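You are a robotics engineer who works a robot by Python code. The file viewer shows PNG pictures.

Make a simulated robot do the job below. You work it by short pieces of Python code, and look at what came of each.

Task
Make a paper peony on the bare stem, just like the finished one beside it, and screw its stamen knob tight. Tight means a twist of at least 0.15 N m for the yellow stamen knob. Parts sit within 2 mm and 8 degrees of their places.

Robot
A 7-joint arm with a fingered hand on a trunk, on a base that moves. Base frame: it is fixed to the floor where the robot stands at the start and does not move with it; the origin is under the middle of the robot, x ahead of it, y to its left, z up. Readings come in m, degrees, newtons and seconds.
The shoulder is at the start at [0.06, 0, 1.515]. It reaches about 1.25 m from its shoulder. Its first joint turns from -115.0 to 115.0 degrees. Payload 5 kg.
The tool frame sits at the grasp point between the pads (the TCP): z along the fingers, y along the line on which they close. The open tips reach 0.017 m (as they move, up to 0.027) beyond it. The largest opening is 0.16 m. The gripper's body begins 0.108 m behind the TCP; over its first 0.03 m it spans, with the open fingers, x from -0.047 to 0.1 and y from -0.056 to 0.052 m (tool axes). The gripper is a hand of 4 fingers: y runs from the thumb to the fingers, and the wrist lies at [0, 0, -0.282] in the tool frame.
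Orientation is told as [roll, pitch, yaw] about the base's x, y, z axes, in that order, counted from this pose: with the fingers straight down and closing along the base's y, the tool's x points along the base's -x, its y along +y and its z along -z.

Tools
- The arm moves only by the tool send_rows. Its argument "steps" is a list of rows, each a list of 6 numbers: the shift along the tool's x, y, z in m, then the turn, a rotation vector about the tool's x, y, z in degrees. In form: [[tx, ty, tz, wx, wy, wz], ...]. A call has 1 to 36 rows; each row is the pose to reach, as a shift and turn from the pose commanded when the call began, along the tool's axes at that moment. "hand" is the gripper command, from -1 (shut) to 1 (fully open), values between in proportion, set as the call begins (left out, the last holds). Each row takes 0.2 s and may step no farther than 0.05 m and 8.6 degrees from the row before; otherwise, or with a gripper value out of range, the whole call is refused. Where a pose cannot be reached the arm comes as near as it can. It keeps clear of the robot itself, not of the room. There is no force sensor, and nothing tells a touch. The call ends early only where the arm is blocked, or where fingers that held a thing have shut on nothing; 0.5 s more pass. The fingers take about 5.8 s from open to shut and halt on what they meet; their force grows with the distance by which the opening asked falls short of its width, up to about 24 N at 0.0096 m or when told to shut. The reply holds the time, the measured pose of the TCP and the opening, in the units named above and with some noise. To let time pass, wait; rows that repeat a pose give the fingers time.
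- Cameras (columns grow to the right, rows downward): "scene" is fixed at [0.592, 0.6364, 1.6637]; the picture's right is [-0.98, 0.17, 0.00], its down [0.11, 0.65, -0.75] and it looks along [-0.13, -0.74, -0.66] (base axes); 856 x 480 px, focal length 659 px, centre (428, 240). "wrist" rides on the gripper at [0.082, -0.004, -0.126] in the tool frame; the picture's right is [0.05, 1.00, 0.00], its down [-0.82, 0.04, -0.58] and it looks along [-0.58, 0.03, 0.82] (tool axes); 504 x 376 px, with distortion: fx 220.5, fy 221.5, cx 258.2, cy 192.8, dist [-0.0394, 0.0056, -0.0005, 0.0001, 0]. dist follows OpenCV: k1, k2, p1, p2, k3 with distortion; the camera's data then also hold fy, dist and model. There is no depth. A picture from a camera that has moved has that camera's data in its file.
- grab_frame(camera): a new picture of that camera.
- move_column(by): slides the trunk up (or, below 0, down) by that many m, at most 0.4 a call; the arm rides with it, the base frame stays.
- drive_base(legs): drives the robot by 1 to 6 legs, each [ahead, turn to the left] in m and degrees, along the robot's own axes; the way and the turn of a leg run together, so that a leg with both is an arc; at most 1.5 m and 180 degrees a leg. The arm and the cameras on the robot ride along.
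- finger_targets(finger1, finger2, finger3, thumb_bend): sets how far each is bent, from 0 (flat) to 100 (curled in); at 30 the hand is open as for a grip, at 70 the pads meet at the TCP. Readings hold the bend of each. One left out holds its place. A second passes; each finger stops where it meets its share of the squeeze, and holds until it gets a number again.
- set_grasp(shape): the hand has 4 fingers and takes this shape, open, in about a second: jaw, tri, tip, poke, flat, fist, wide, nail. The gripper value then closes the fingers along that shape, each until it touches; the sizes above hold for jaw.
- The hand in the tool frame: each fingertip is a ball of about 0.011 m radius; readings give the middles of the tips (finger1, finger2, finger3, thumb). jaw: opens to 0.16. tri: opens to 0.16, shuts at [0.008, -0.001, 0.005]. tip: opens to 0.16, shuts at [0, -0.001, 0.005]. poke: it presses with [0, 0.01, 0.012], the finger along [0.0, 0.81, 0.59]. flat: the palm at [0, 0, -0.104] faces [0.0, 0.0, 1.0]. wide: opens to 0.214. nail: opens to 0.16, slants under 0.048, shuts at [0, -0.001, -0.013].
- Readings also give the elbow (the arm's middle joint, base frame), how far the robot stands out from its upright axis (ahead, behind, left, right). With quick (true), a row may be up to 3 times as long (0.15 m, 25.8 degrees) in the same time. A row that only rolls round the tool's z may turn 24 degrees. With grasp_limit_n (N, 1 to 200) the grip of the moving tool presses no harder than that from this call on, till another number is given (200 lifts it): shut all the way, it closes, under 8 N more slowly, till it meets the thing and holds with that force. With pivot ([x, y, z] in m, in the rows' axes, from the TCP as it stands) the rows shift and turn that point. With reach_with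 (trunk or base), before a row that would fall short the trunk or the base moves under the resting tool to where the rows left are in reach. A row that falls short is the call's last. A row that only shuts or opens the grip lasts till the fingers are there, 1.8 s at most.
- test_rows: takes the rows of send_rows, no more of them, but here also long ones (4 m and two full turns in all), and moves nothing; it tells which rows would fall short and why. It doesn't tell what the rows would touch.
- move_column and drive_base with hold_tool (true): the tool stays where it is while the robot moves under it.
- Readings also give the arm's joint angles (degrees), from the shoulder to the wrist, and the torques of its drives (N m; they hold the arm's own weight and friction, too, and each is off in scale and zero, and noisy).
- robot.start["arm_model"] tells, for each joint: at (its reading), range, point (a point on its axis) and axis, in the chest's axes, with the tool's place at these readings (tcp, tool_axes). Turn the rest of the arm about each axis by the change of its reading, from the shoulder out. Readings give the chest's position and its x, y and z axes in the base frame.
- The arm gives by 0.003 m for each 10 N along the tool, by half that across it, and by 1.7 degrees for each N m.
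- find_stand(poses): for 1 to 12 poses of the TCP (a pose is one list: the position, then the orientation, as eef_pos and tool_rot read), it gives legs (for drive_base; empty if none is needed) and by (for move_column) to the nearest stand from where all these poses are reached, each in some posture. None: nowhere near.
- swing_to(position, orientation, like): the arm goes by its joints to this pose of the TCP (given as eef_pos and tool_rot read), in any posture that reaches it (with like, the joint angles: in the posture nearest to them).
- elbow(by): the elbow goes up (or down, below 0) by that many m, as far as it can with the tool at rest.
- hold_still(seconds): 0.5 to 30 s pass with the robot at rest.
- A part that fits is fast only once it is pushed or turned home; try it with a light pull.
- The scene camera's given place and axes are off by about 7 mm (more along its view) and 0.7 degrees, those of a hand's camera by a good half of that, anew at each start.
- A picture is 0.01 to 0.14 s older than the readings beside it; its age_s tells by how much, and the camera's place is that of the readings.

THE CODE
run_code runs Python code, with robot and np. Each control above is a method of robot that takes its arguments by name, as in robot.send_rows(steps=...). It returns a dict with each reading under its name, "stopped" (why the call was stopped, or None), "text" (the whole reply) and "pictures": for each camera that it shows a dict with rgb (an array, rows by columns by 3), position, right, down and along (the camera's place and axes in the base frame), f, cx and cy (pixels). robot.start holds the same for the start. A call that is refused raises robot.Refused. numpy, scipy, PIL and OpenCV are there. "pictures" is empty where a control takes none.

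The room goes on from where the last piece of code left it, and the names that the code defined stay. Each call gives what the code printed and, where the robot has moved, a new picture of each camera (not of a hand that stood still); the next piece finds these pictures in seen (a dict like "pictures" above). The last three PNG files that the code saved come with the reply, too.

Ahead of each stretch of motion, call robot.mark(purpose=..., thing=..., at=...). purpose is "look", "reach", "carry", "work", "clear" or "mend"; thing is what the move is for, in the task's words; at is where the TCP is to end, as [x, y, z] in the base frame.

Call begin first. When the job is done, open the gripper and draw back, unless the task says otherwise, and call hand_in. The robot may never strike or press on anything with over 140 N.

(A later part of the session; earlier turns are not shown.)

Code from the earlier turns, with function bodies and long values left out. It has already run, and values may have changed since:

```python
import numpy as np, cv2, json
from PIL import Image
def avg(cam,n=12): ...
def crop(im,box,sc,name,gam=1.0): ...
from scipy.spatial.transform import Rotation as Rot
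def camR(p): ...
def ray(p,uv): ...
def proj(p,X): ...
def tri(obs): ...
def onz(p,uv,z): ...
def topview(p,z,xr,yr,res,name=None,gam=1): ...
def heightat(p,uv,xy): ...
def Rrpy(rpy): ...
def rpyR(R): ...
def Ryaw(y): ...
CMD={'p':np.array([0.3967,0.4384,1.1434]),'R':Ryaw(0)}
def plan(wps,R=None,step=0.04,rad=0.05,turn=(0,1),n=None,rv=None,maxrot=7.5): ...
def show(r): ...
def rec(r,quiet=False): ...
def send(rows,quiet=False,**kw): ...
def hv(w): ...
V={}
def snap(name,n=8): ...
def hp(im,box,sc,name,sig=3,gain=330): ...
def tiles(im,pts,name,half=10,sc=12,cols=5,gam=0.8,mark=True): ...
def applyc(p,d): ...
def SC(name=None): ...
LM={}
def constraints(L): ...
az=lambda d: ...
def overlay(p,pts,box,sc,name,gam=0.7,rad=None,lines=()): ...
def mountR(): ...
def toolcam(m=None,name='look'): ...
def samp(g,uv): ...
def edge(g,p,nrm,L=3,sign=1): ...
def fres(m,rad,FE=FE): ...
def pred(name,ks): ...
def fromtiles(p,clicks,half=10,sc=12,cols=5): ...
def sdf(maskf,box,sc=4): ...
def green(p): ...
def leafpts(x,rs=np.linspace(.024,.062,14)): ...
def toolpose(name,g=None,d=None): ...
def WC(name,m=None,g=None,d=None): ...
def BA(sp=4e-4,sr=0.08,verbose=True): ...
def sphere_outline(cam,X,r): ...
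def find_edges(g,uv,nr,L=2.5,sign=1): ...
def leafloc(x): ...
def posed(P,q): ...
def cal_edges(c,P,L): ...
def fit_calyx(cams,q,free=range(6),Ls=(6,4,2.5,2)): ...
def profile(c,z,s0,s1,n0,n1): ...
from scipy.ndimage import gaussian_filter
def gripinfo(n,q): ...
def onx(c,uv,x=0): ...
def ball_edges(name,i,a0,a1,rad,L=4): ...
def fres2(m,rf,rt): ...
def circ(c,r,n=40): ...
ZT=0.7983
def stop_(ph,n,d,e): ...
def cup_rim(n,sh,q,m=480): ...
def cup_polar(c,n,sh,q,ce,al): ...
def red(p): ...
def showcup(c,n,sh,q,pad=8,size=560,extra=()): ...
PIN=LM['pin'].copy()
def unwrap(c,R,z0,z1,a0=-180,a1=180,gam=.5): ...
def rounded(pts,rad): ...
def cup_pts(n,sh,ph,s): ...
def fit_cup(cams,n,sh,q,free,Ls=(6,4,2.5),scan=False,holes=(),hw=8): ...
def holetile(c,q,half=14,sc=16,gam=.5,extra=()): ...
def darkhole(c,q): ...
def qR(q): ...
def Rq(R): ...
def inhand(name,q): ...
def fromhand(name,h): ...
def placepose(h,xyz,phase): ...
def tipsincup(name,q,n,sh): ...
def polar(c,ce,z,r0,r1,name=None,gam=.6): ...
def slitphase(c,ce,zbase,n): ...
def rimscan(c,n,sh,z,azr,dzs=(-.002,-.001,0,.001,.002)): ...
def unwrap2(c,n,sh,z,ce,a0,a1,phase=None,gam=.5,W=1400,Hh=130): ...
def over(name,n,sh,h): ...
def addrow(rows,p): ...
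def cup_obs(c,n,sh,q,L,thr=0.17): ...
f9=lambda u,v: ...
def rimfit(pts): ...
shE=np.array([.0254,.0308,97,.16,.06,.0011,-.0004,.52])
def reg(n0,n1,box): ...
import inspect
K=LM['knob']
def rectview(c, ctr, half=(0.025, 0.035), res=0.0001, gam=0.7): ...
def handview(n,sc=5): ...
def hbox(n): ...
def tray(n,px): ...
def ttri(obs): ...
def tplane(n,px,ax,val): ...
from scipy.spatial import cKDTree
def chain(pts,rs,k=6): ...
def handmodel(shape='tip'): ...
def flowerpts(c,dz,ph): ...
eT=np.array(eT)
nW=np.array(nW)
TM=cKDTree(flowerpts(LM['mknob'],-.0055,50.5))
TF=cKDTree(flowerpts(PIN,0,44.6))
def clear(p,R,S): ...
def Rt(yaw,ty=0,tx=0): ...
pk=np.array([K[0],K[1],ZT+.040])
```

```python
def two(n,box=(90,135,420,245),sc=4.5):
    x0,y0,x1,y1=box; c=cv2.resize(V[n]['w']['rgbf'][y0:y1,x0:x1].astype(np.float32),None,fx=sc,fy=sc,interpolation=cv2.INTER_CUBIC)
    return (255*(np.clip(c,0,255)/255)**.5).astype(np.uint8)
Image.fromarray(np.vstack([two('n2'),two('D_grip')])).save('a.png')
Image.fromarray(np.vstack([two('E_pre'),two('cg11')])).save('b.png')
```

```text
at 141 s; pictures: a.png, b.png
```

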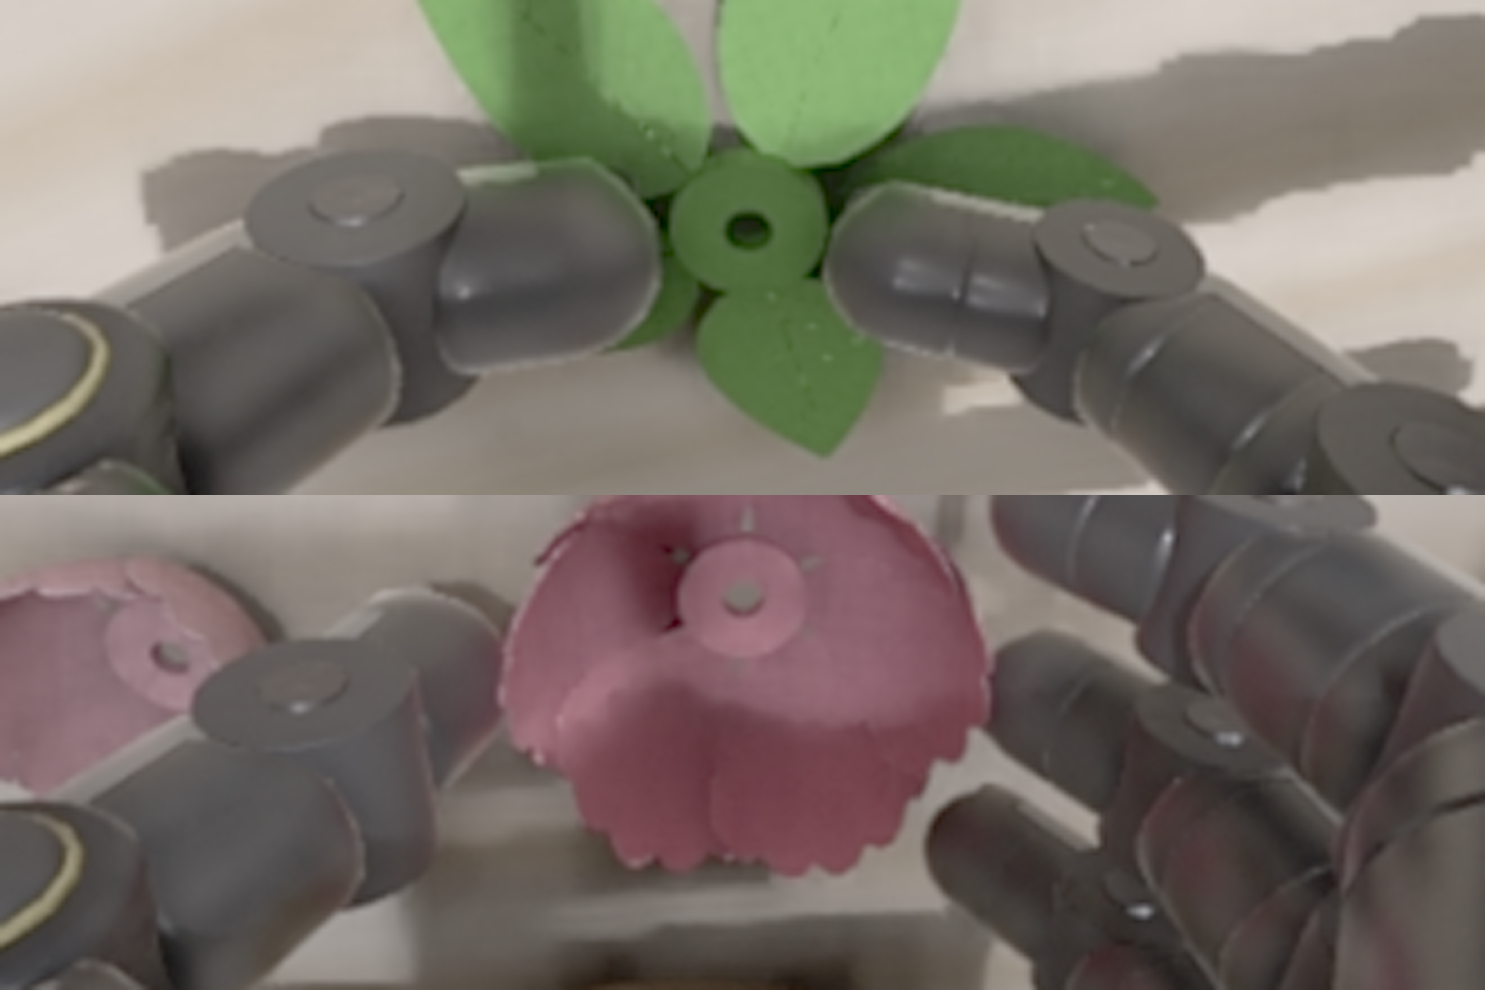

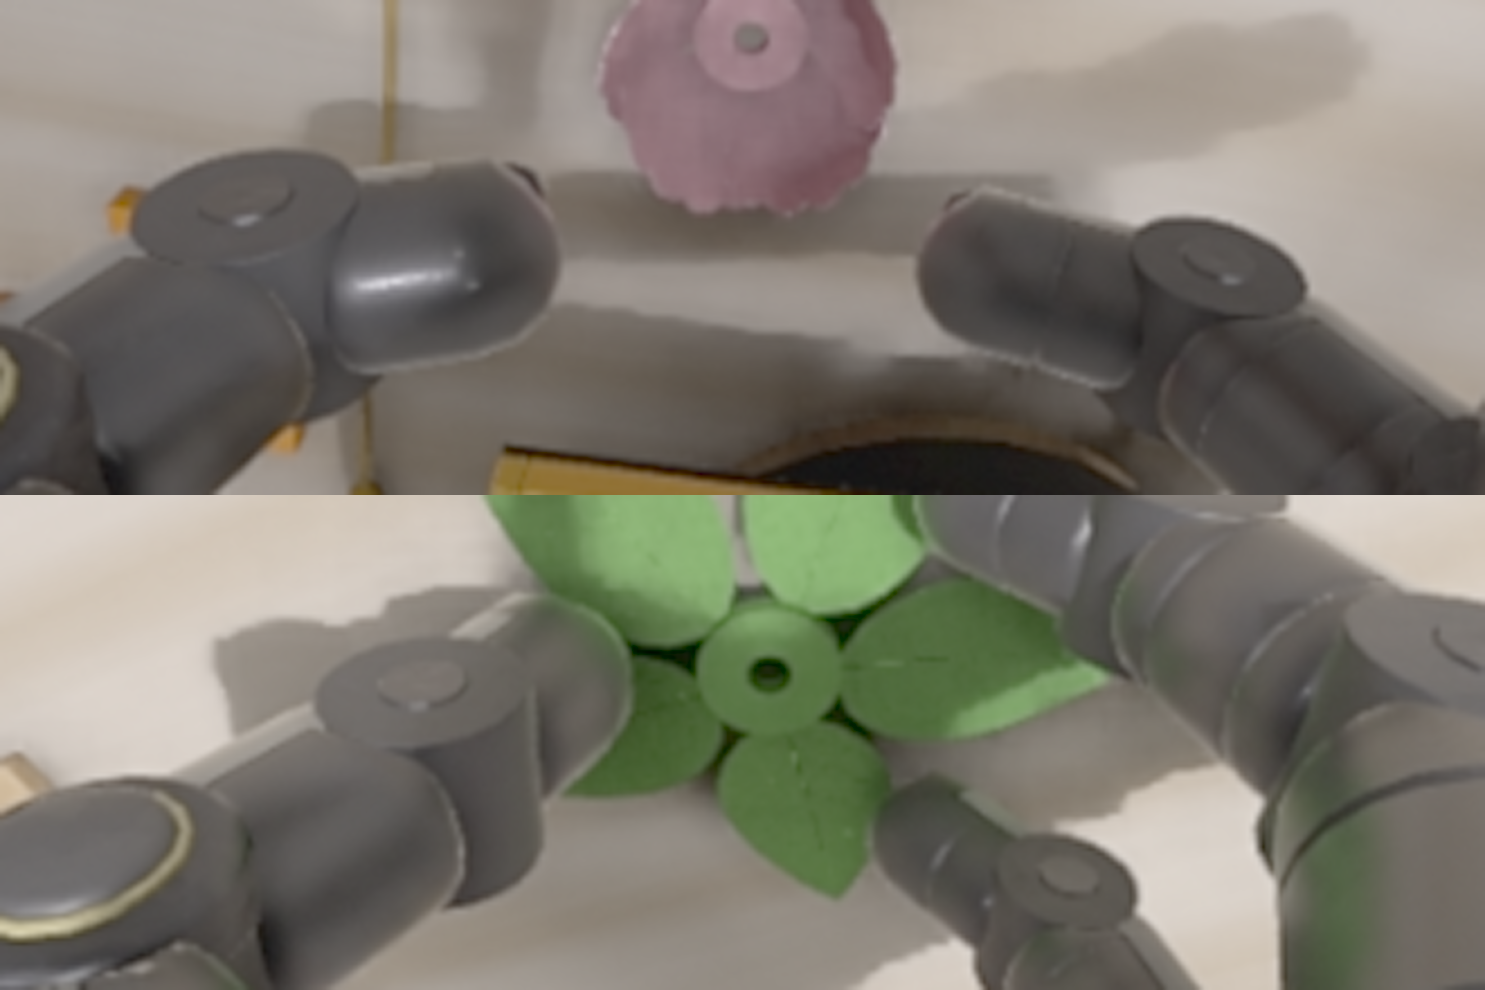

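```python
def wpl(n,px,xv):
    c=toolcam(None,n); uv=np.array([90,135])+np.array(px)/4.5
    d=ray(c,*uv) if len(inspect.signature(ray).parameters)==3 else ray(c,uv); d=np.array(d).reshape(-1)[-3:]
    return c['position']+d*(xv-c['position'][0])/d[0]
for n,t,f in [('n2',(355,198),(1120,243)),('D_grip',(303,688-495),(1215,725-495)),('E_pre',(245,198),(1220,262))]:
    tips=np.array(V[n]['r']['fingertips'])
    for px,xv,tp in ((t,.017,tips[3]),(f,.014,tips[1])):
        J=wpl(n,px,xv); d=tp[1:]-J[1:]; print(n,J,tp,'len',np.linalg.norm(d).round(4),'slant from z',np.degrees(np.arctan2(abs(d[0]),d[1])).round(0))
print('nail edge E_pre',wpl('E_pre',(541,180),0),wpl('E_pre',(947,202),0))
print('PIP nail n2',wpl('n2',(1450,460),.014),'thumb',wpl('n2',(-20,385),.02))
```

```text
n2 [ 0.017  -0.0437 -0.0261] [ 0.0003 -0.0234 -0.0135] len 0.0239 slant from z 58.0
n2 [ 0.014   0.0436 -0.0242] [-0.0005  0.0223 -0.0115] len 0.0248 slant from z 59.0
D_grip [ 0.017  -0.0497 -0.0255] [ 0.0002 -0.0473  0.0046] len 0.0302 slant from z 5.0
D_grip [ 0.014   0.0564 -0.0206] [-0.0003  0.0447  0.0064] len 0.0294 slant from z 24.0
E_pre [ 0.017  -0.0556 -0.027 ] [ 0.0001 -0.0369 -0.0144] len 0.0225 slant from z 56.0
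E_pre [ 0.014   0.0544 -0.0273] [ 0.0001  0.034  -0.0118] len 0.0257 slant from z 53.0
nail edge E_pre [ 0.     -0.0302  0.0072] [0.     0.0302 0.0059]
PIP nail n2 [ 0.014   0.0645 -0.0575] thumb [ 0.02   -0.0624 -0.0609]
at 141 s; pictures: none, as the robot has not moved
```

```python
def handnail():
    S=[]
    for x in (.03,-.03): S+=chain([(x,.036,-.113),(x,.077,-.064),(x,.105,-.033),(x,.122,-.010)],[.017,.017,.016,.012])
    S+=chain([(0,.036,-.113),(0,.069,-.059),(0,.051,-.027),(0,.030,-.012)],[.017,.017,.016,.012])
    S+=chain([(0,-.036,-.113),(0,-.068,-.062),(0,-.053,-.027),(0,-.033,-.014)],[.02,.022,.018,.014])
    return np.vstack([S,handmodel('tip')[72:]])
SN=handnail()
blk=[]
for d1,d2 in ((eT,nW),(nW,eT)):
    for a in np.linspace(.038,.057,5):
        for b in np.linspace(-.032,.032,14): blk.append(np.r_[PIN[:2],.8245]+d1*a+d2*b)
TF=cKDTree(np.vstack([flowerpts(PIN,0,44.6),blk]))
GP=np.array([0,0,-.0127]); kg=np.array([K[0],K[1],ZT+.0355])
for ty in (0,4,6,8,10,12,15):
  for tx in (0,2.4,5):
    res=sorted([(round(1000*clear(kg-Rt(yaw,ty,tx)@GP,Rt(yaw,ty,tx),SN).min(),1),yaw) for yaw in range(-10,60,1)],reverse=True)
    b=res[0]; R=Rt(b[1],ty,tx); print(ty,tx,b[1],(1000*clear(kg-R@GP,R,SN)).round(0))
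R=Rt(24,8,2.4); p0=kg-R@GP
for h in (0,.01,.02,.03,.04,.06,.08,.1,.12,.14,.16,.18,.2):
    best=max((min(clear(p0+[dx,dy,h],R,SN).min(),.03)-.02*np.hypot(dx,dy),dx,dy) for dx in np.arange(-.03,.031,.003) for dy in np.arange(-.04,.04,.003))
    print(h,(1000*clear(p0+[0,0,h],R,SN)).round(0),'best',np.round(best[1:],3),(1000*clear(p0+[best[1],best[2],h],R,SN)).round(0))
```

```text
0 0 37 [-5.  0. 21.]
0 2.4 39 [-5.  1. 18.]
0 5 14 [-5. 12. 26.]
4 0 11 [-2. -2. 34.]
4 2.4 11 [ 0.  1. 32.]
4 5 13 [ 2.  9. 29.]
6 0 12 [-1.  0. 34.]
6 2.4 11 [ 3.  2. 33.]
6 5 13 [ 5.  9. 30.]
8 0 13 [ 2.  3. 34.]
8 2.4 12 [ 5.  5. 33.]
8 5 13 [ 8. 10. 31.]
10 0 12 [ 6.  2. 36.]
10 2.4 23 [ 5.  5. 26.]
10 5 20 [ 8.  8. 26.]
12 0 35 [ 6.  2. 23.]
12 2.4 33 [ 7.  6. 22.]
12 5 29 [ 8.  9. 21.]
15 0 35 [13. -0. 23.]
15 2.4 33 [13.  3. 22.]
15 5 31 [14.  6. 21.]
0 [ 0.  8. 25.] best [-0.    -0.019] [14. 12. 12.]
0.01 [ 3.  9. 25.] best [-0.    -0.016] [13. 14. 14.]
0.02 [10. 10. 25.] best [-0.    -0.013] [16. 14. 16.]
0.03 [17. 11. 25.] best [ 0.003 -0.01 ] [16. 16. 16.]
0.04 [18.  8. 25.] best [ 0.006 -0.01 ] [13. 15. 14.]
0.06 [21.  4. 25.] best [0.009 0.038] [18. 20. 45.]
0.08 [26.  1. 25.] best [0.012 0.035] [23. 25. 41.]
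0.1 [34.  3. 25.] best [0.012 0.026] [25. 25. 35.]
0.12 [37.  8. 25.] best [-0.006  0.038] [26. 26. 56.]
0.14 [39. 17. 25.] best [0.003 0.02 ] [32. 30. 37.]
0.16 [48. 28. 25.] best [-0.     0.008] [46. 32. 31.]
0.18 [61. 42. 25.] best [-0.003  0.005] [62. 43. 31.]
0.2 [76. 57. 25.] best [-0.003  0.005] [76. 58. 31.]
at 141 s; pictures: none, as the robot has not moved
```

```python
def who(p,R,S):
    X=p+S[:,:3]@R.T
    for T in (TM,TF):
        d,i=T.query(X); d=d-S[:,3]; 
        for j in np.argsort(d)[:4]: print('  ',round(1000*d[j],1),S[j].round(3),T.data[i[j]].round(3))
kg=np.array([K[0],K[1],ZT+.0362])
for a in [(13,8,5),(15,9,5),(13,9,4),(14,8,6)]:
    R=Rt(*a); p0=kg-R@GP; print(a,p0); who(p0,R,SN)
R=Rt(14,8.5,5); p0=kg-R@GP
for dv in ([0,0,1],[-.05,0,1],[-.05,.1,1],[-.1,0,1],[-.1,.1,1],[0,.1,1]):
    print(dv,[ (1000*clear(p0+h*np.array(dv),R,SN)[:2]).round(0).astype(int).tolist() for h in (0,.01,.02,.03,.04,.06,.08,.1,.12,.14,.16,.18)])
```

```text
(13, 8, 5) [ 0.7383 -0.1943  0.822 ]
   7.8 [-0.061  0.    -0.128  0.008] [ 0.793 -0.184  0.956]
   8.7 [-0.03   0.052 -0.093  0.017] [ 0.768 -0.148  0.915]
   10.0 [-0.03   0.061 -0.084  0.017] [ 0.768 -0.148  0.915]
   11.1 [-0.032  0.037 -0.124  0.017] [ 0.771 -0.154  0.956]
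   9.7 [ 0.089 -0.004 -0.137  0.017] [ 0.627 -0.217  0.962]
   10.8 [ 0.032  0.037 -0.15   0.017] [ 0.655 -0.176  0.965]
   12.3 [ 0.032  0.037 -0.137  0.017] [ 0.655 -0.176  0.962]
   13.2 [ 0.08  -0.004 -0.137  0.016] [ 0.631 -0.214  0.962]
(15, 9, 5) [ 0.7384 -0.1942  0.822 ]
   8.5 [-0.061  0.    -0.128  0.008] [ 0.789 -0.181  0.958]
   11.8 [-0.03   0.052 -0.093  0.017] [ 0.768 -0.148  0.915]
   13.0 [-0.03   0.061 -0.084  0.017] [ 0.768 -0.148  0.915]
   13.0 [-0.061  0.    -0.14   0.008] [ 0.789 -0.181  0.96 ]
   8.7 [ 0.032  0.037 -0.15   0.017] [ 0.654 -0.18   0.965]
   10.8 [ 0.032  0.037 -0.137  0.017] [ 0.655 -0.176  0.962]
   13.3 [ 0.089 -0.004 -0.137  0.017] [ 0.623 -0.219  0.962]
   16.3 [ 0.08  -0.004 -0.137  0.016] [ 0.631 -0.214  0.962]
(13, 9, 4) [ 0.7385 -0.1944  0.822 ]
   8.4 [-0.061  0.    -0.128  0.008] [ 0.789 -0.181  0.958]
   10.2 [-0.03   0.052 -0.093  0.017] [ 0.768 -0.148  0.915]
   11.8 [-0.03   0.061 -0.084  0.017] [ 0.768 -0.148  0.915]
   12.7 [-0.032  0.037 -0.124  0.017] [ 0.771 -0.154  0.956]
   7.5 [ 0.032  0.037 -0.15   0.017] [ 0.655 -0.176  0.965]
   9.0 [ 0.089 -0.004 -0.137  0.017] [ 0.627 -0.217  0.962]
   10.0 [ 0.032  0.037 -0.137  0.017] [ 0.655 -0.176  0.962]
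   12.0 [ 0.08  -0.004 -0.137  0.016] [ 0.631 -0.214  0.962]
(14, 8, 6) [ 0.7382 -0.194   0.822 ]
   8.4 [-0.061  0.    -0.128  0.008] [ 0.793 -0.184  0.956]
   9.5 [-0.03   0.052 -0.093  0.017] [ 0.768 -0.148  0.915]
   10.3 [-0.03   0.061 -0.084  0.017] [ 0.768 -0.148  0.915]
   11.8 [-0.032  0.037 -0.124  0.017] [ 0.773 -0.158  0.956]
   12.0 [ 0.032  0.037 -0.15   0.017] [ 0.654 -0.18   0.965]
   12.9 [ 0.089 -0.004 -0.137  0.017] [ 0.627 -0.217  0.962]
   13.2 [ 0.032  0.037 -0.137  0.017] [ 0.655 -0.176  0.962]
   16.4 [ 0.08  -0.004 -0.137  0.016] [ 0.631 -0.214  0.962]
[0, 0, 1] [[8, 10], [10, 6], [11, 5], [10, 6], [9, 11], [10, 11], [15, 13], [23, 18], [31, 26], [35, 36], [45, 48], [59, 61]]
[-0.05, 0, 1] [[8, 10], [10, 6], [12, 4], [11, 6], [11, 11], [13, 8], [19, 9], [27, 14], [37, 21], [41, 32], [51, 43], [65, 56]]
[-0.05, 0.1, 1] [[8, 10], [10, 5], [11, 2], [10, 3], [11, 8], [13, 9], [20, 12], [30, 18], [34, 27], [38, 39], [48, 52], [62, 66]]
[-0.1, 0, 1] [[8, 10], [11, 6], [13, 4], [13, 5], [13, 9], [16, 5], [22, 6], [31, 10], [42, 17], [48, 27], [58, 39], [71, 52]]
[-0.1, 0.1, 1] [[8, 10], [10, 5], [12, 2], [12, 3], [13, 8], [16, 6], [24, 8], [34, 14], [40, 23], [45, 35], [55, 48], [69, 62]]
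[0, 0.1, 1] [[8, 10], [9, 5], [10, 3], [9, 4], [9, 9], [11, 12], [17, 15], [26, 22], [28, 32], [32, 43], [42, 56], [56, 70]]
at 141 s; pictures: none, as the robot has not moved
```

```python
tgt=CMD['p']+[0,0,0.022]
robot.mark(purpose='clear',thing='smallest petal ring',at=[float(x) for x in tgt])
send(plan([tgt],n=3),hand=hv(0.038))
w,s=snap('E_up',16); c=WC('E_up'); cs=SC('E_up')
qs=np.array([PIN[0],PIN[1],0.9525,0,0,-6.6])
a=holetile(c,qs,extra=[circ(PIN,.0025)]); b=holetile(cs,qs,half=8,sc=28,extra=[circ(PIN,.0025)])
Image.fromarray(np.hstack([a,b])).save('a.png')
Image.fromarray(np.hstack([showcup(c,5,shE,qs,size=700,pad=20),showcup(cs,5,shE,qs,size=700,pad=14)])).save('b.png')
crop(w['rgbf'],(165,50,345,215),6,'c.png',gam=.55)
```

```text
t 142.4 stopped None pos [0.5907, -0.1625, 1.0118] rot [-0.1, 0.0, -42.4] open 0.0392
 cmd [ 0.5908 -0.1612  1.0112] [  0.0072   0.0028 -42.6   ] err mm [-0.11   -1.3214  0.6427]
 bend [5.0, 65.0, 2.0, 50.0] tips [[0.03, 0.1191, -0.0098], [0.0, 0.0304, -0.012], [-0.0297, 0.1252, -0.0145], [-0.0006, -0.0319, -0.0138]]
 q [14.7, 58.0, -2.5, 113.8, 14.0, 8.6, -77.5] tau [-1.5, -43.84, 0.56, -4.6, 0.12, 0.24, 0.39] chest [0.0007, 0.0007, 1.5157]
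origin [241 133] pred [254.9162 147.3005]
origin [334 238] pred [341.5743 246.1641]
at 142 s; pictures: scene, wrist, a.png, b.png, c.png
```

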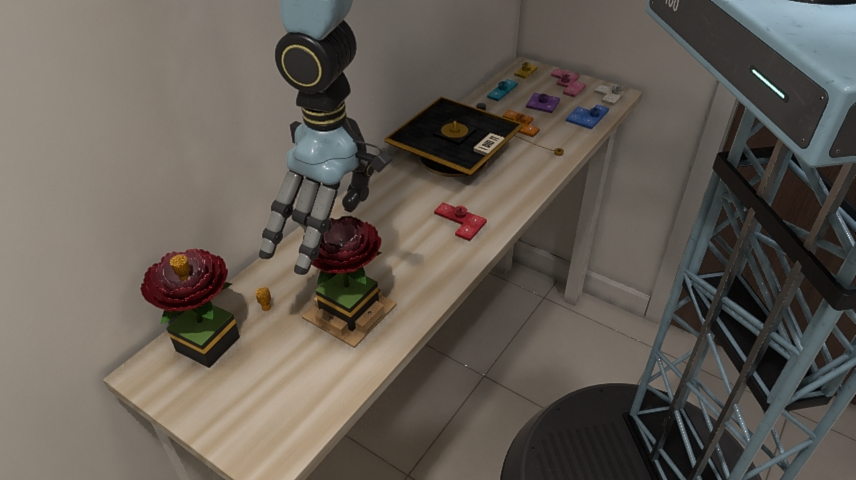

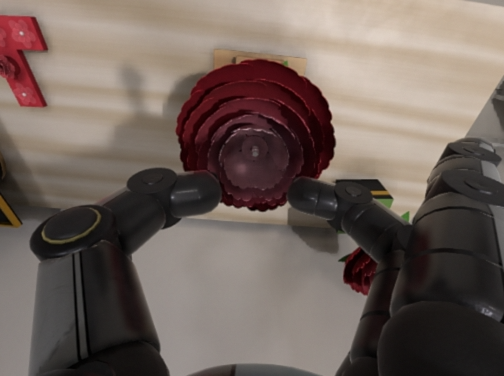

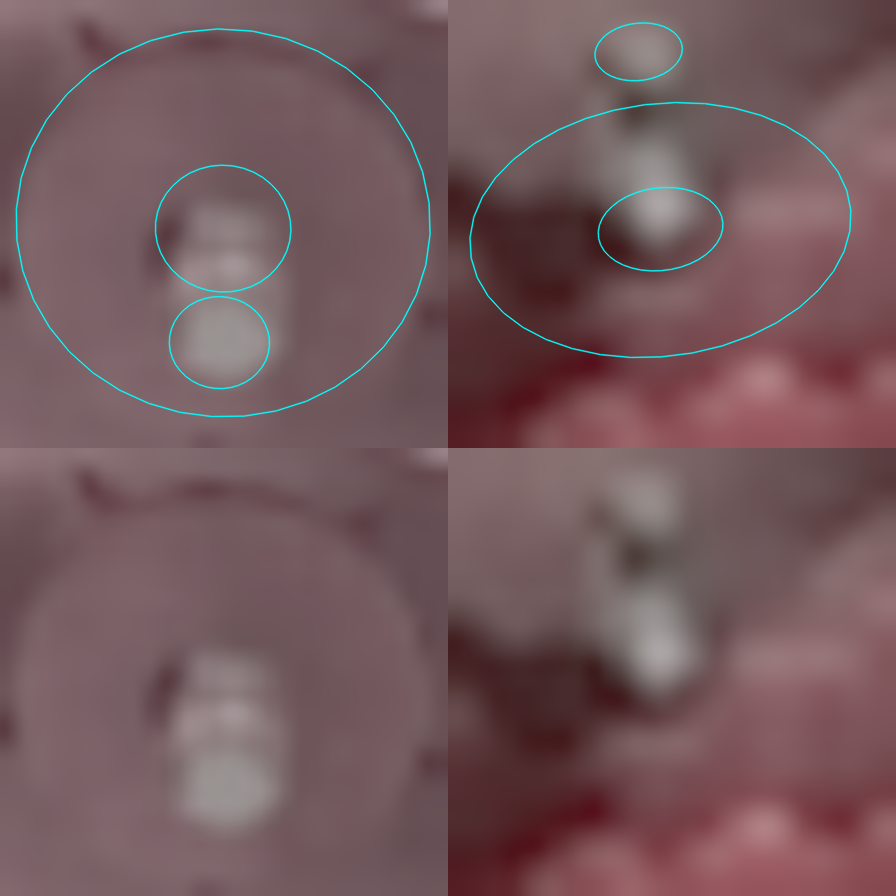

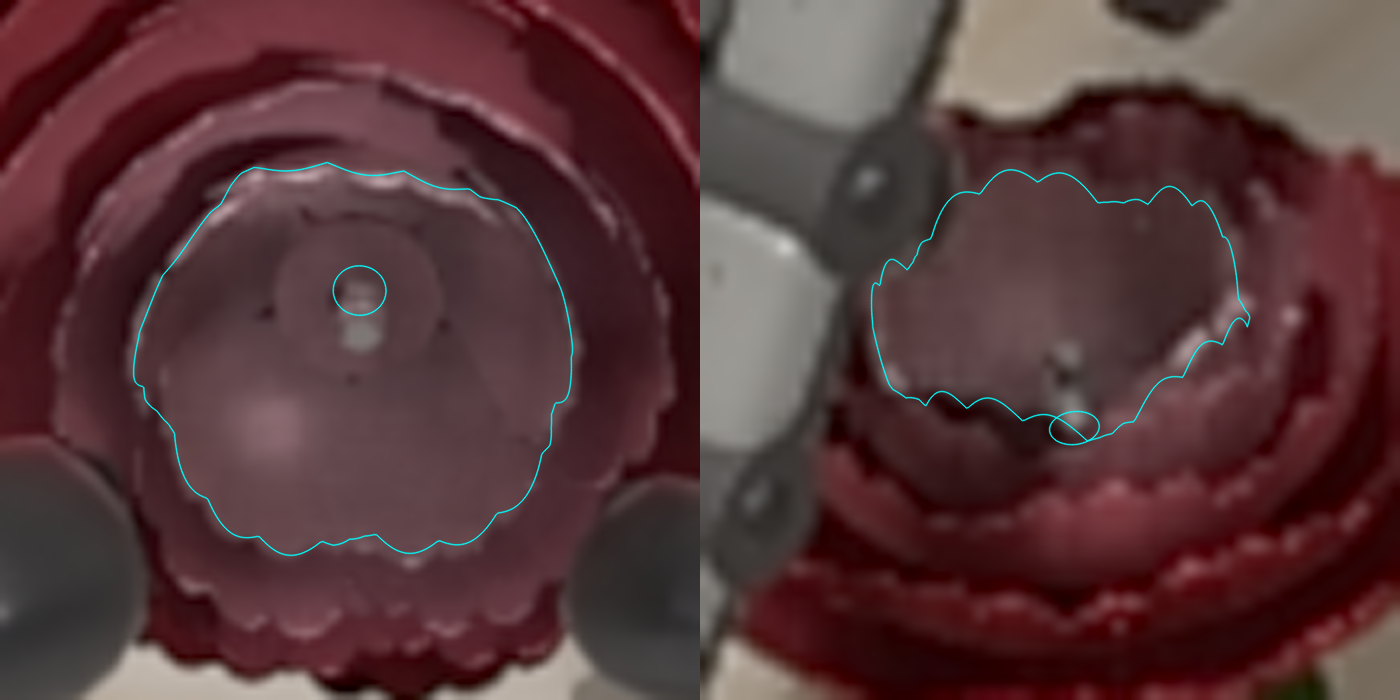

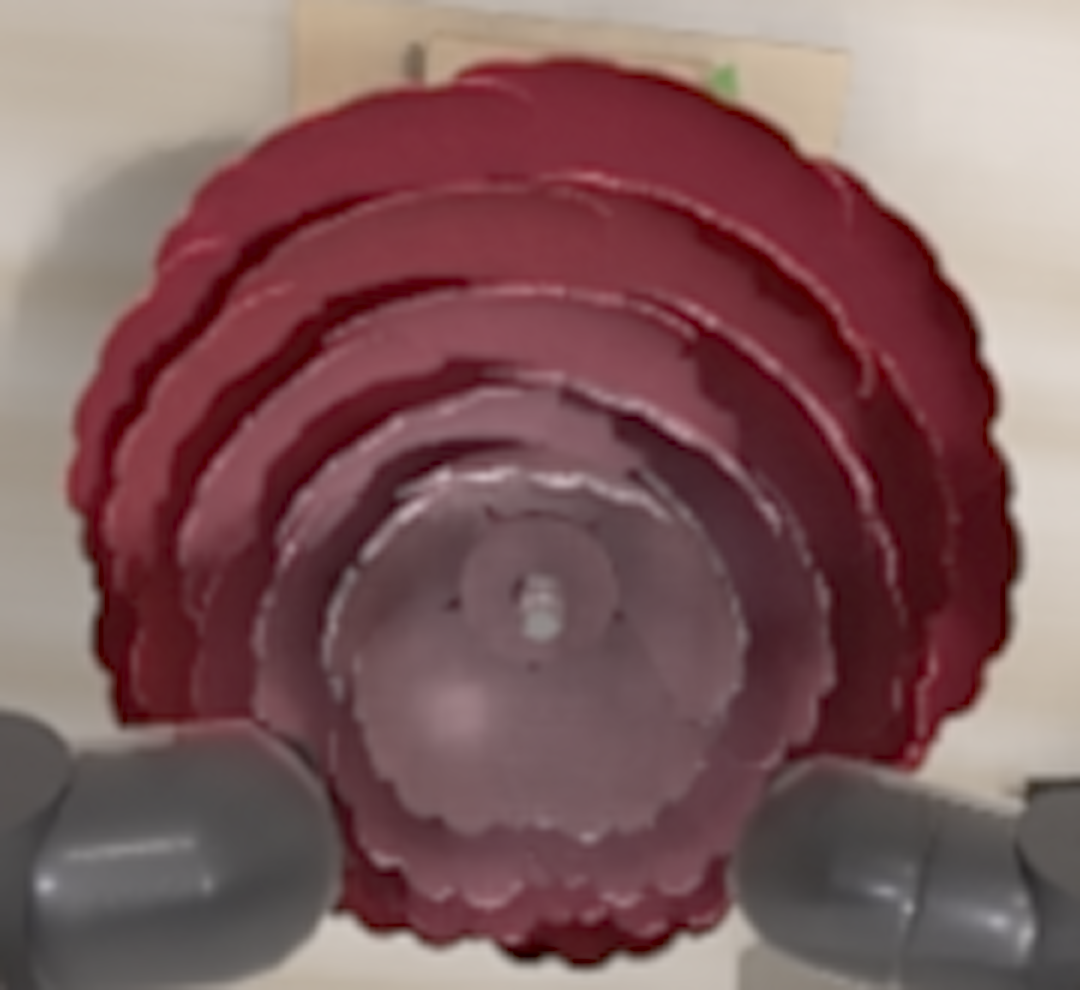

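```python
print('E phase',slitphase(c,PIN[:2]+nW[:2]*.0005,0.9525,5))
RK=Rt(17,8.5,5.5); pk=kg-RK@GP; dv=np.array([-.04,-.02,1.])
def rowposes(rows): return [(CMD['p']+CMD['R']@r[:3],CMD['R']@Rot.from_rotvec(r[3:],degrees=True).as_matrix()) for r in rows]
rows=plan([CMD['p']+[.03,-.005,.012],pk+dv*.2,pk+dv*.055],RK,step=0.03,rad=[.02,.06],turn=(0,.6))
for p,R in rowposes(rows): print(p,(1000*clear(p,R,SN)).round(0))
print([ (1000*clear(pk+h*dv,RK,SN)).round(0).astype(int).tolist() for h in (0,.01,.02,.03,.04,.05)])
print(robot.test_rows(steps=np.vstack([rows,addrow(rows,pk)[-1]]).tolist())['text'])
```

```text
E phase 65.25
[ 0.5956 -0.162   1.0131] [ 88.  25. 166.]
[ 0.6031 -0.1632  1.0161] [ 89.  28. 160.]
[ 0.6132 -0.165   1.0196] [ 91.  31. 152.]
[ 0.6257 -0.1679  1.0222] [ 92.  33. 142.]
[ 0.6403 -0.1719  1.023 ] [ 92.  37. 130.]
[ 0.6563 -0.1765  1.0228] [ 91.  45. 117.]
[ 0.6736 -0.1815  1.0226] [ 90.  56. 104.]
[ 0.6916 -0.1867  1.0208] [88. 64. 83.]
[ 0.7089 -0.1916  1.0139] [82. 68. 61.]
[ 0.7223 -0.195   1.0003] [68. 57. 43.]
[ 0.7298 -0.1967  0.9827] [54. 38. 32.]
[ 0.7325 -0.1968  0.9641] [43. 28. 30.]
[ 0.7333 -0.1965  0.9461] [39. 18. 29.]
[ 0.7339 -0.1962  0.9295] [34. 12. 29.]
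[ 0.7345 -0.1959  0.9144] [27.  8. 29.]
[ 0.7351 -0.1956  0.9012] [21.  6. 29.]
[ 0.7355 -0.1954  0.8904] [18.  6. 28.]
[ 0.7358 -0.1952  0.8822] [16.  7. 28.]
[ 0.736  -0.1951  0.877 ] [15.  7. 28.]
[[7, 11, 27], [9, 11, 28], [14, 11, 28], [13, 12, 28], [14, 10, 28], [14, 8, 28]]
every row is in reach
fingertips at the last pose, as now bent (base frame): [[0.673, -0.092, 0.84], [0.728, -0.168, 0.838], [0.727, -0.069, 0.854], [0.747, -0.227, 0.834]]
at 142 s; pictures: scene, wrist
```

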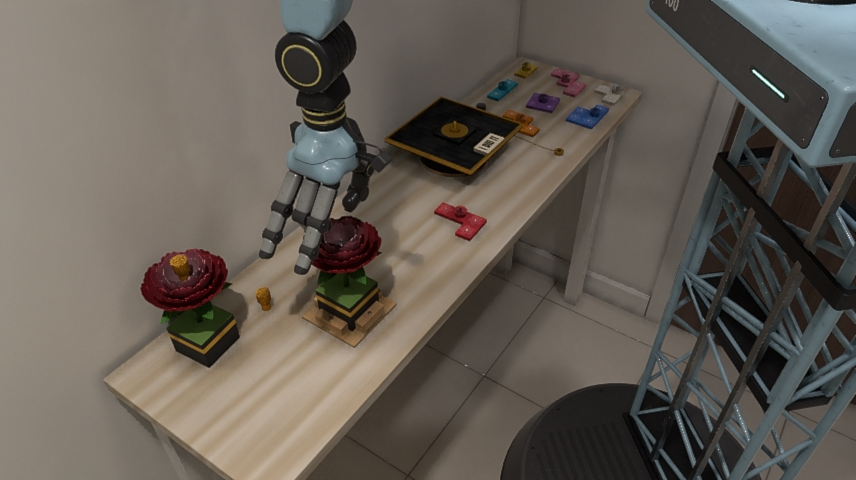

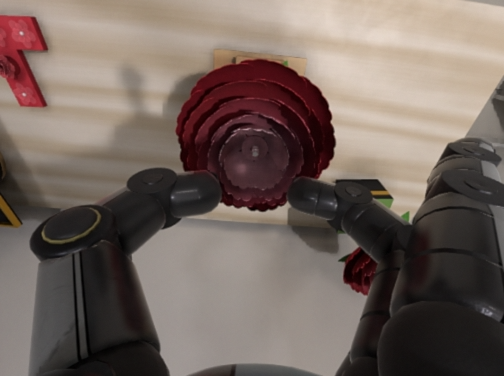

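```python
rows=plan([CMD['p']+[.03,-.005,.012],pk+[0.002,0,.2],pk+[.003,0,.1],pk+[.002,0,.058]],RK,step=0.03,rad=[.02,.055,.02],turn=(0,.6))
cl=np.array([clear(p,R,SN) for p,R in rowposes(rows)]); print((1000*cl[-9:]).round(0))
assert cl.min()>0.008
robot.mark(purpose='reach',thing='yellow stamen knob',at=[float(x) for x in pk])
send(rows)
w,s=snap('K_pre',12); c=WC('K_pre'); cs=SC('K_pre')
def knoblines(b,ax=(0,0,1)):
    ax=np.array(ax,float); ax/=np.linalg.norm(ax); Rk=Rot.align_vectors([ax],[[0,0,1]])[0].as_matrix()
    return [np.array(b)+circ([0,0,z],r)@Rk.T for z,r in ((0,.0075),(.015,.0075),(.022,.012),(.041,.012))]
kb=np.array([K[0],K[1],ZT])
def knobview(c,b,ax=(0,0,1),half=30,sc=12,extra=()):
    u=proj(c,np.array(b)+np.array(ax)*.024)[0].round().astype(int); box=(*(u-half),*(u+half))
    return overlay(c,[],box,sc,None,gam=.6,lines=knoblines(b,ax)+list(extra))
Image.fromarray(np.hstack([knobview(c,kb),knobview(cs,kb)])).save('a.png')
def handover(n,box,sc,name):
    cs=SC(n); p,R=toolpose(n); X=p+SN[:,:3]@R.T
    L=[]
    for x,r in zip(X,SN[:,3]):
        d=x-cs['position']; d/=np.linalg.norm(d); e=np.cross(d,[0,0,1]); e/=np.linalg.norm(e); f=np.cross(d,e); a=np.linspace(0,2*np.pi,24)
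        L.append(x+r*(np.outer(np.cos(a),e)+np.outer(np.sin(a),f)))
    m=np.zeros(((box[3]-box[1])*sc,(box[2]-box[0])*sc),np.uint8)
    for l in L: cv2.fillPoly(m,[np.round((proj(cs,l)-box[:2])*sc).astype(np.int32)],255)
    im=overlay(cs,[],box,sc,None,gam=.7); cv2.drawContours(im,cv2.findContours(m,cv2.RETR_LIST,cv2.CHAIN_APPROX_NONE)[0],-1,(0,255,255),1); Image.fromarray(im).save(name)
handover('K_pre',(125,130,405,360),4,'b.png')
```

```text
[[51. 48. 27.]
 [38. 38. 26.]
 [31. 28. 25.]
 [30. 20. 25.]
 [23. 15. 25.]
 [18. 12. 26.]
 [14. 11. 26.]
 [12. 11. 26.]
 [11. 11. 26.]]
t 146.6 stopped None pos [0.74, -0.1936, 0.8799] rot [5.4, -8.4, 16.9] open 0.0389
 cmd [ 0.7402 -0.194   0.88  ] [ 5.5 -8.5 17. ] err mm [-0.2296  0.4324 -0.0973]
 bend [5.0, 65.0, 2.0, 50.0] tips [[0.03, 0.1191, -0.0098], [0.0, 0.0304, -0.012], [-0.0297, 0.1252, -0.0145], [-0.0006, -0.0319, -0.0138]]
 q [29.8, 78.9, 14.1, 83.1, -14.3, 16.6, -121.0] tau [-1.72, -51.46, 6.51, -6.3, 0.26, 0.0, 0.61] chest [0.0007, 0.0006, 1.5153]
at 147 s; pictures: scene, wrist, a.png, b.png
```

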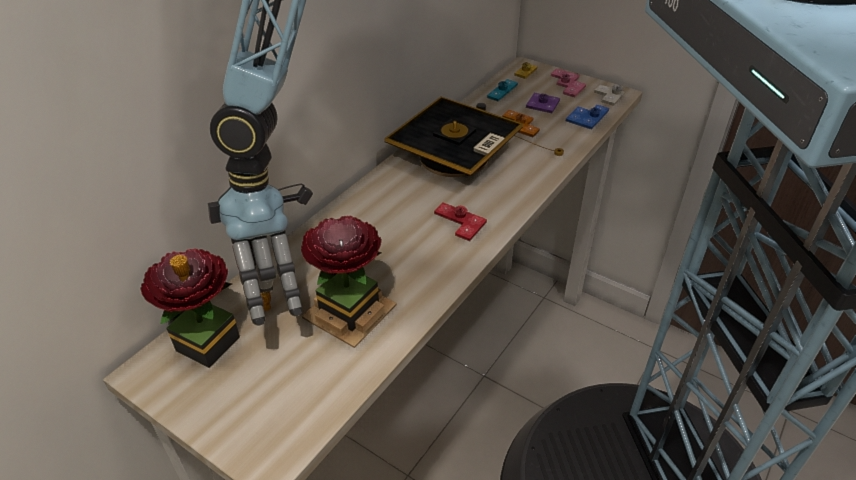

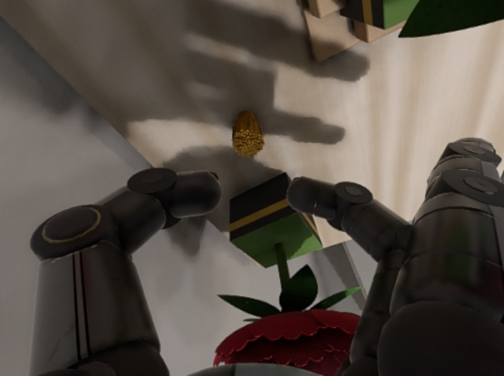

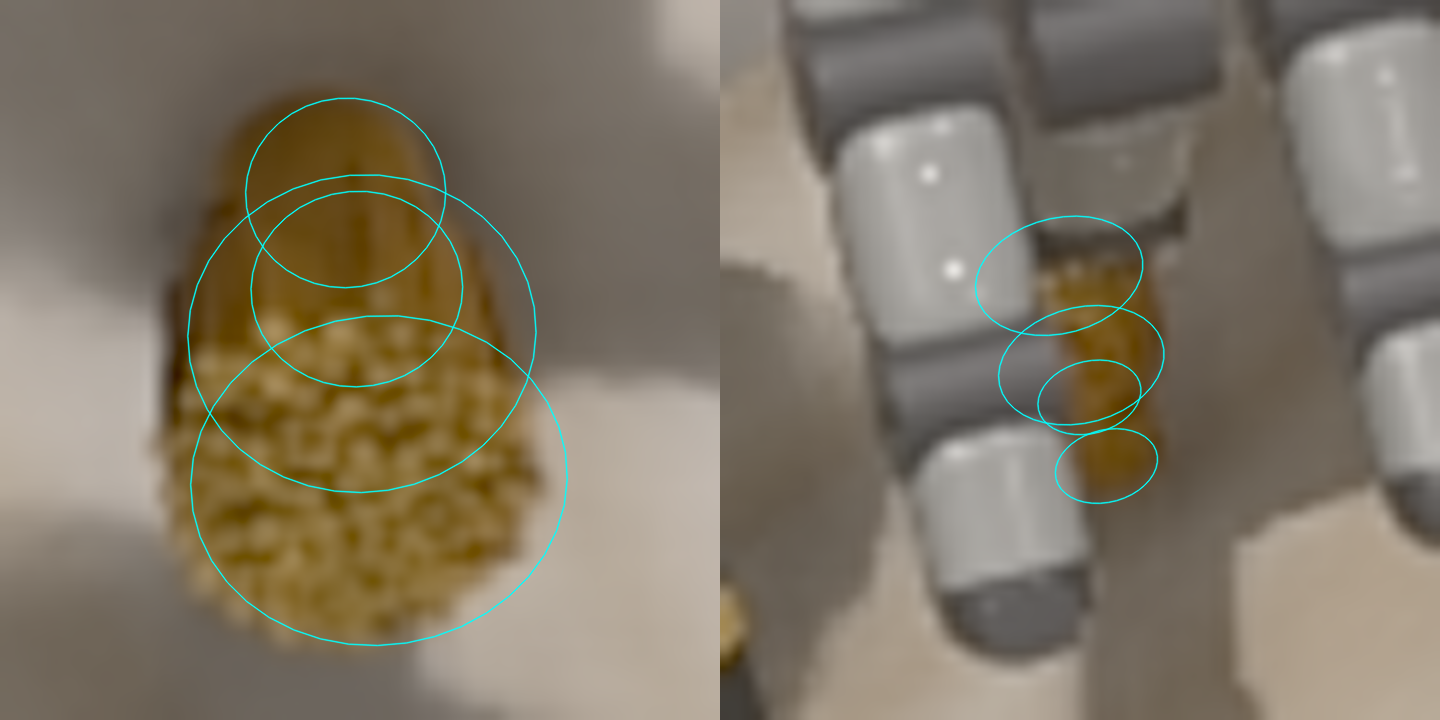

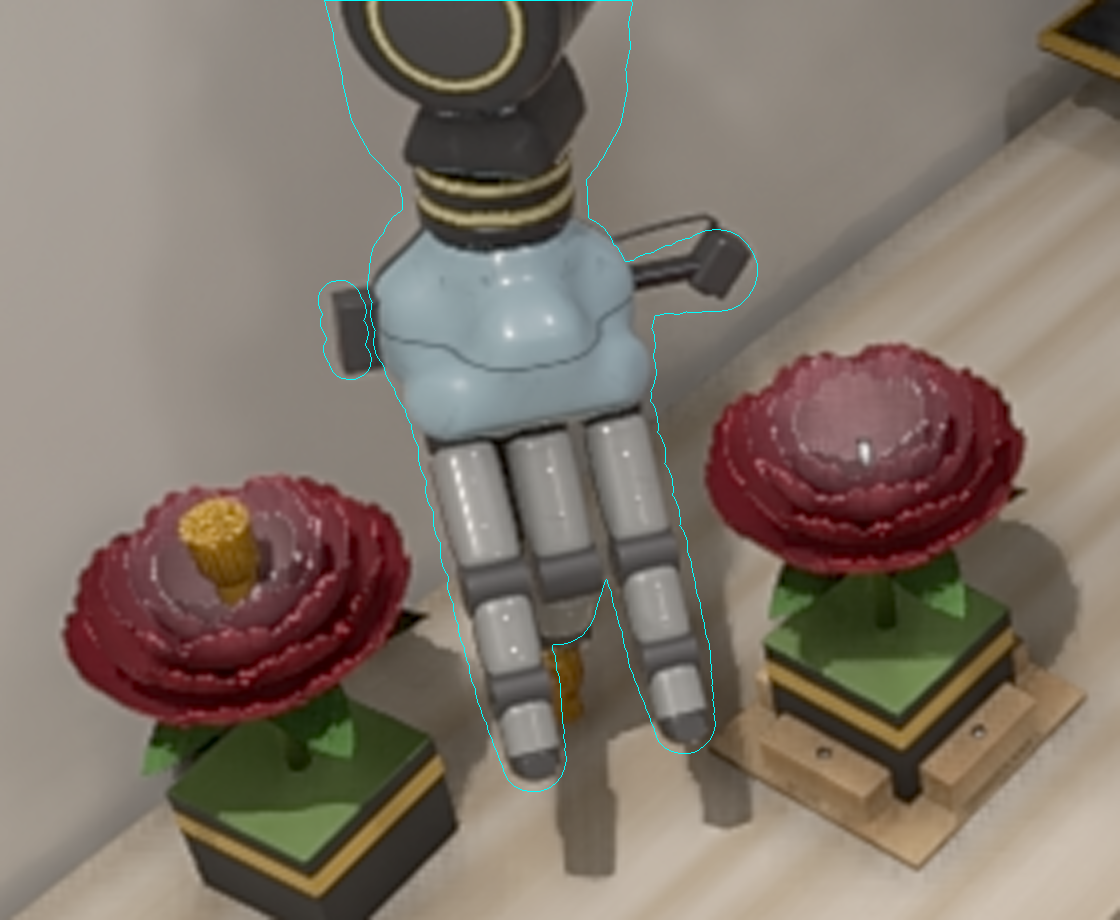

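```python
def rayd(c,uv):
    d=ray(c,*uv) if len(inspect.signature(ray).parameters)==3 else ray(c,uv); return np.array(d).reshape(-1)[-3:]
def onzz(c,uv,z): d=rayd(c,uv); return c['position']+d*(z-c['position'][2])/d[2]
def knobsil(c,b,ax,box,sc,rr=(.0075,.0118,.0122)):
    ax=np.array(ax,float); ax/=np.linalg.norm(ax); Rk=Rot.align_vectors([ax],[[0,0,1]])[0].as_matrix()
    C=[(proj(c,np.array(b)+circ([0,0,z],r)@Rk.T)-box[:2])*sc for z,r in ((0,rr[0]),(.015,rr[0]),(.022,rr[1]),(.041,rr[2]))]
    m=np.zeros(((box[3]-box[1])*sc,(box[2]-box[0])*sc),np.uint8)
    for i in range(3): cv2.fillConvexPoly(m,cv2.convexHull(np.round((np.vstack(C[i:i+2])-.5)*16).astype(np.int32)),255,cv2.LINE_8,4)
    return cv2.resize(m.astype(np.float32)/255,None,fx=1/sc,fy=1/sc,interpolation=cv2.INTER_AREA)
def yellow(im):
    im=im.astype(float)+3; return np.clip((1-im[...,2]/im[...,1]-.15)/.3,0,1)
from scipy.optimize import least_squares,minimize
box=np.array([222,100,275,168]); Y=yellow(c['rgbf'][box[1]:box[3],box[0]:box[2]])
f=lambda x:((gaussian_filter(knobsil(c,kb+np.r_[x[:2],0]/1000,(0,0,1),box,12,rr=np.array([.0075,.0118,.0122])+x[2]/1000),.6)-Y)**2).sum()
o=minimize(f,[.5,-1.5,0],method='Nelder-Mead',options=dict(initial_simplex=np.array([.5,-1.5,0])+np.r_[np.zeros((1,3)),np.eye(3)*.5],xatol=.01)); print(o.x,o.fun)
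kb1=kb+np.r_[o.x[:2],0]/1000
Image.fromarray(np.hstack([knobview(c,kb1),cv2.resize((np.dstack([Y]*3)*255).astype(np.uint8),(561,720))])).save('a.png')
tc=toolcam(None,'K_pre'); print(proj(tc,GP))
ims=[]
for n in ('n2','n4','K_pre'):
    tc=toolcam(None,n); tp=np.array(V[n]['r']['fingertips'])
    ims.append(overlay(tc,[GP],(180,160,330,225),7,None,gam=.5,lines=[sphere_outline(tc,tp[1],.011),sphere_outline(tc,tp[3],.013)]))
Image.fromarray(np.vstack(ims)).save('b.png')
```

```text
[-0.1184 -1.8071  0.1785] 33.025198429268244
[[255.0806 194.4117]]
at 147 s; pictures: a.png, b.png
```

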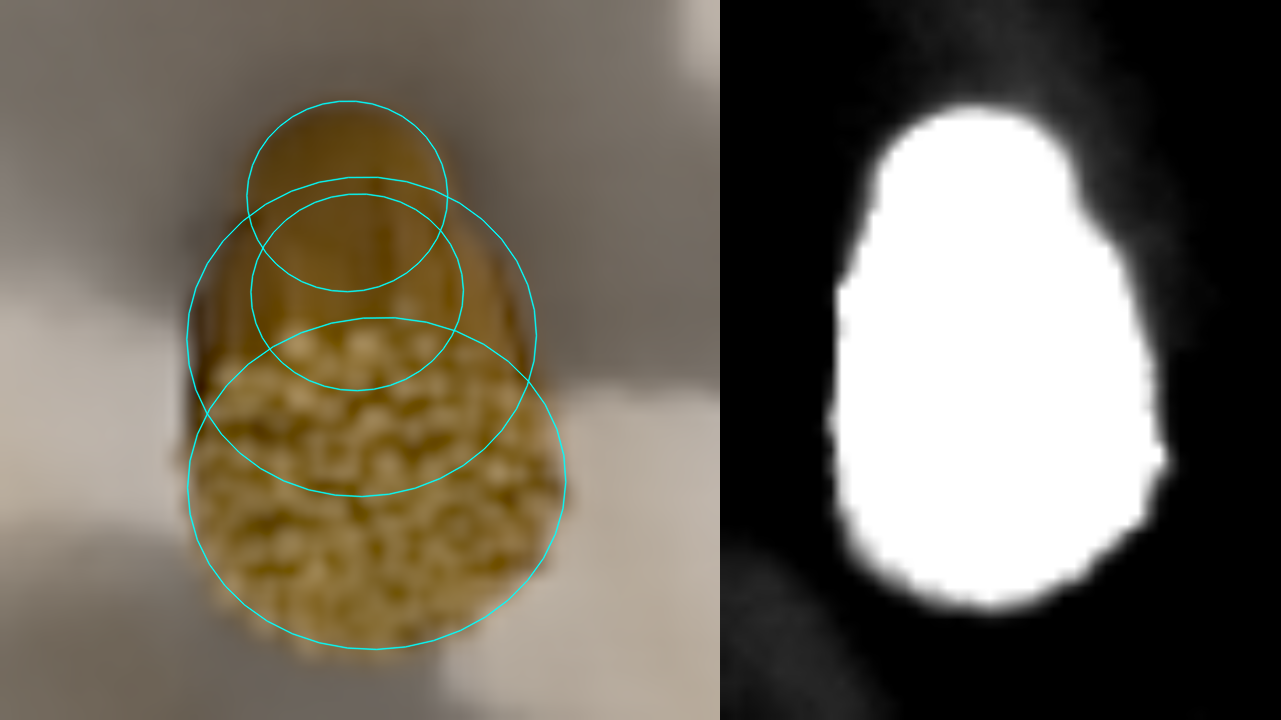

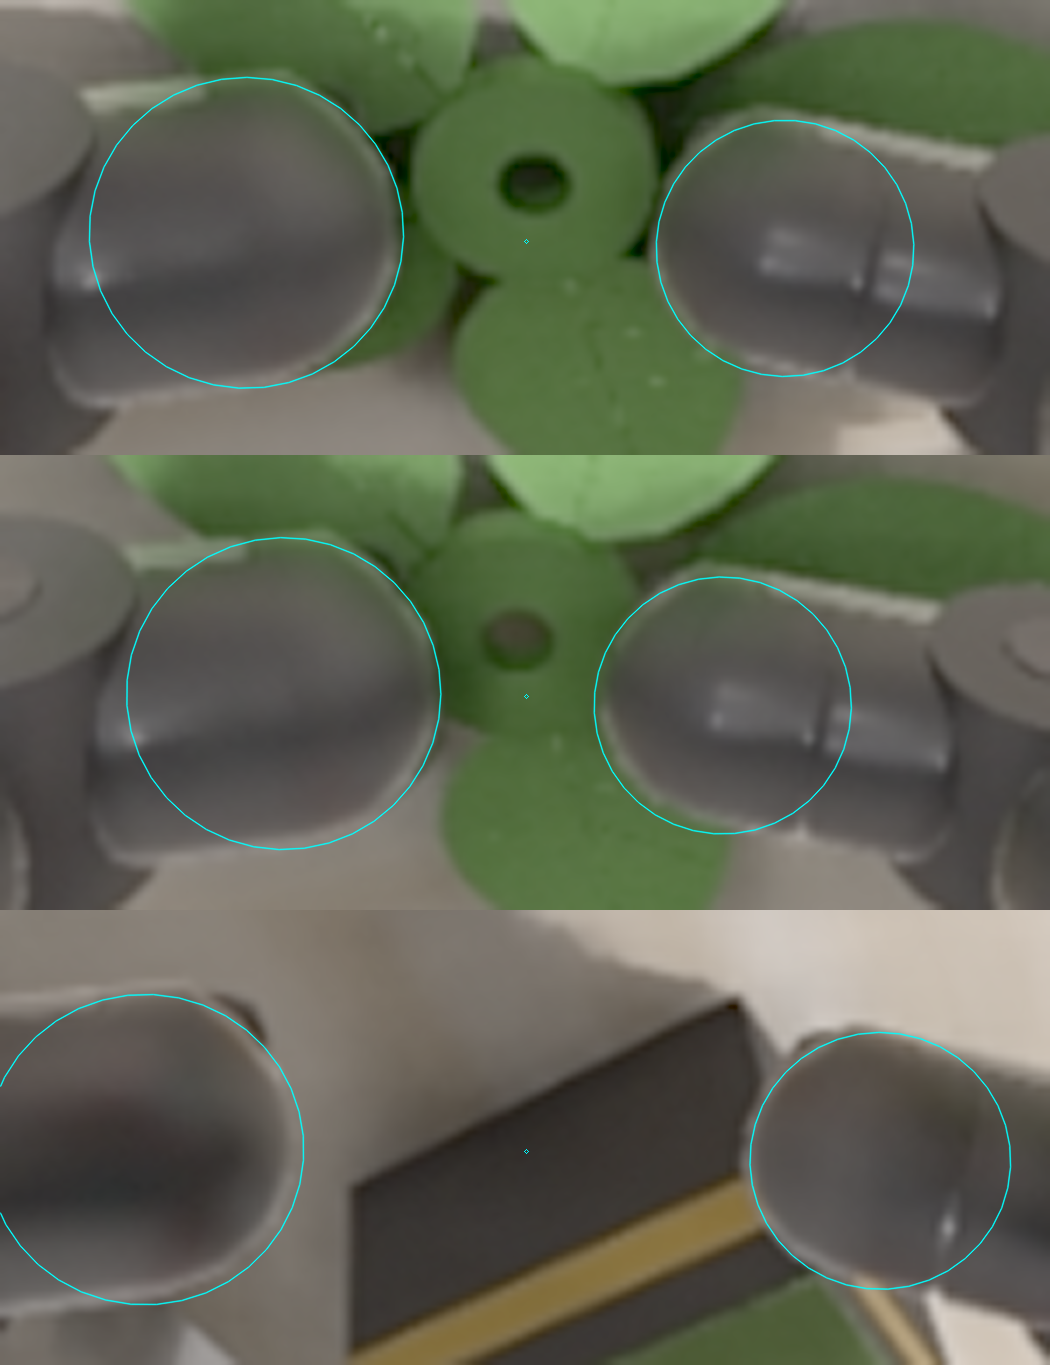

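```python
GP=np.array([0,-.0005,-.0127])
pt,Rtt=toolpose('K_pre'); print('true vs cmd',(pt-CMD['p'])*1000,rpyR(Rtt))
pk=kb1+[0,0,.036]-RK@GP
rows=plan([pk+[-.001,0,.028],pk],step=0.014,rad=[.02])
print((1000*np.array([clear(p,R,SN) for p,R in rowposes(rows)])).round(0))
send(rows,hand=hv(0.031))
w,s=snap('K_low',12); c=WC('K_low'); cs=SC('K_low')
tp=np.array(V['K_low']['r']['fingertips']); p_,R_=toolpose('K_low')
Image.fromarray(knobview(c,kb1,half=45,sc=10,extra=[circ(kb1+[0,0,.036],.0005)])).save('a.png')
handover('K_low',(125,130,405,360),4,'b.png')
```

```text
true vs cmd [0. 0. 0.] [ 5.5393 -8.4451 16.9932]
[[11. 11. 26.]
 [12. 11. 27.]
 [13. 13. 27.]
 [13. 12. 27.]
 [ 9. 11. 27.]
 [ 8. 11. 27.]]
t 148.2 stopped None pos [0.7385, -0.1954, 0.8224] rot [5.4, -8.4, 16.9] open 0.0302
 cmd [ 0.738  -0.1954  0.8218] [ 5.5 -8.5 17. ] err mm [ 0.5411 -0.0343  0.5553]
 bend [1.0, 68.0, 2.0, 53.0] tips [[0.0301, 0.1248, -0.0145], [0.0001, 0.0264, -0.0121], [-0.0299, 0.1224, -0.0132], [0.0003, -0.0277, -0.0133]]
 q [29.8, 85.3, 14.1, 77.5, -15.4, 16.0, -121.3] tau [-1.81, -50.76, 6.68, -6.8, 0.32, -0.02, 0.49] chest [0.0008, 0.0006, 1.5153]
at 148 s; pictures: scene, wrist, a.png, b.png
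```

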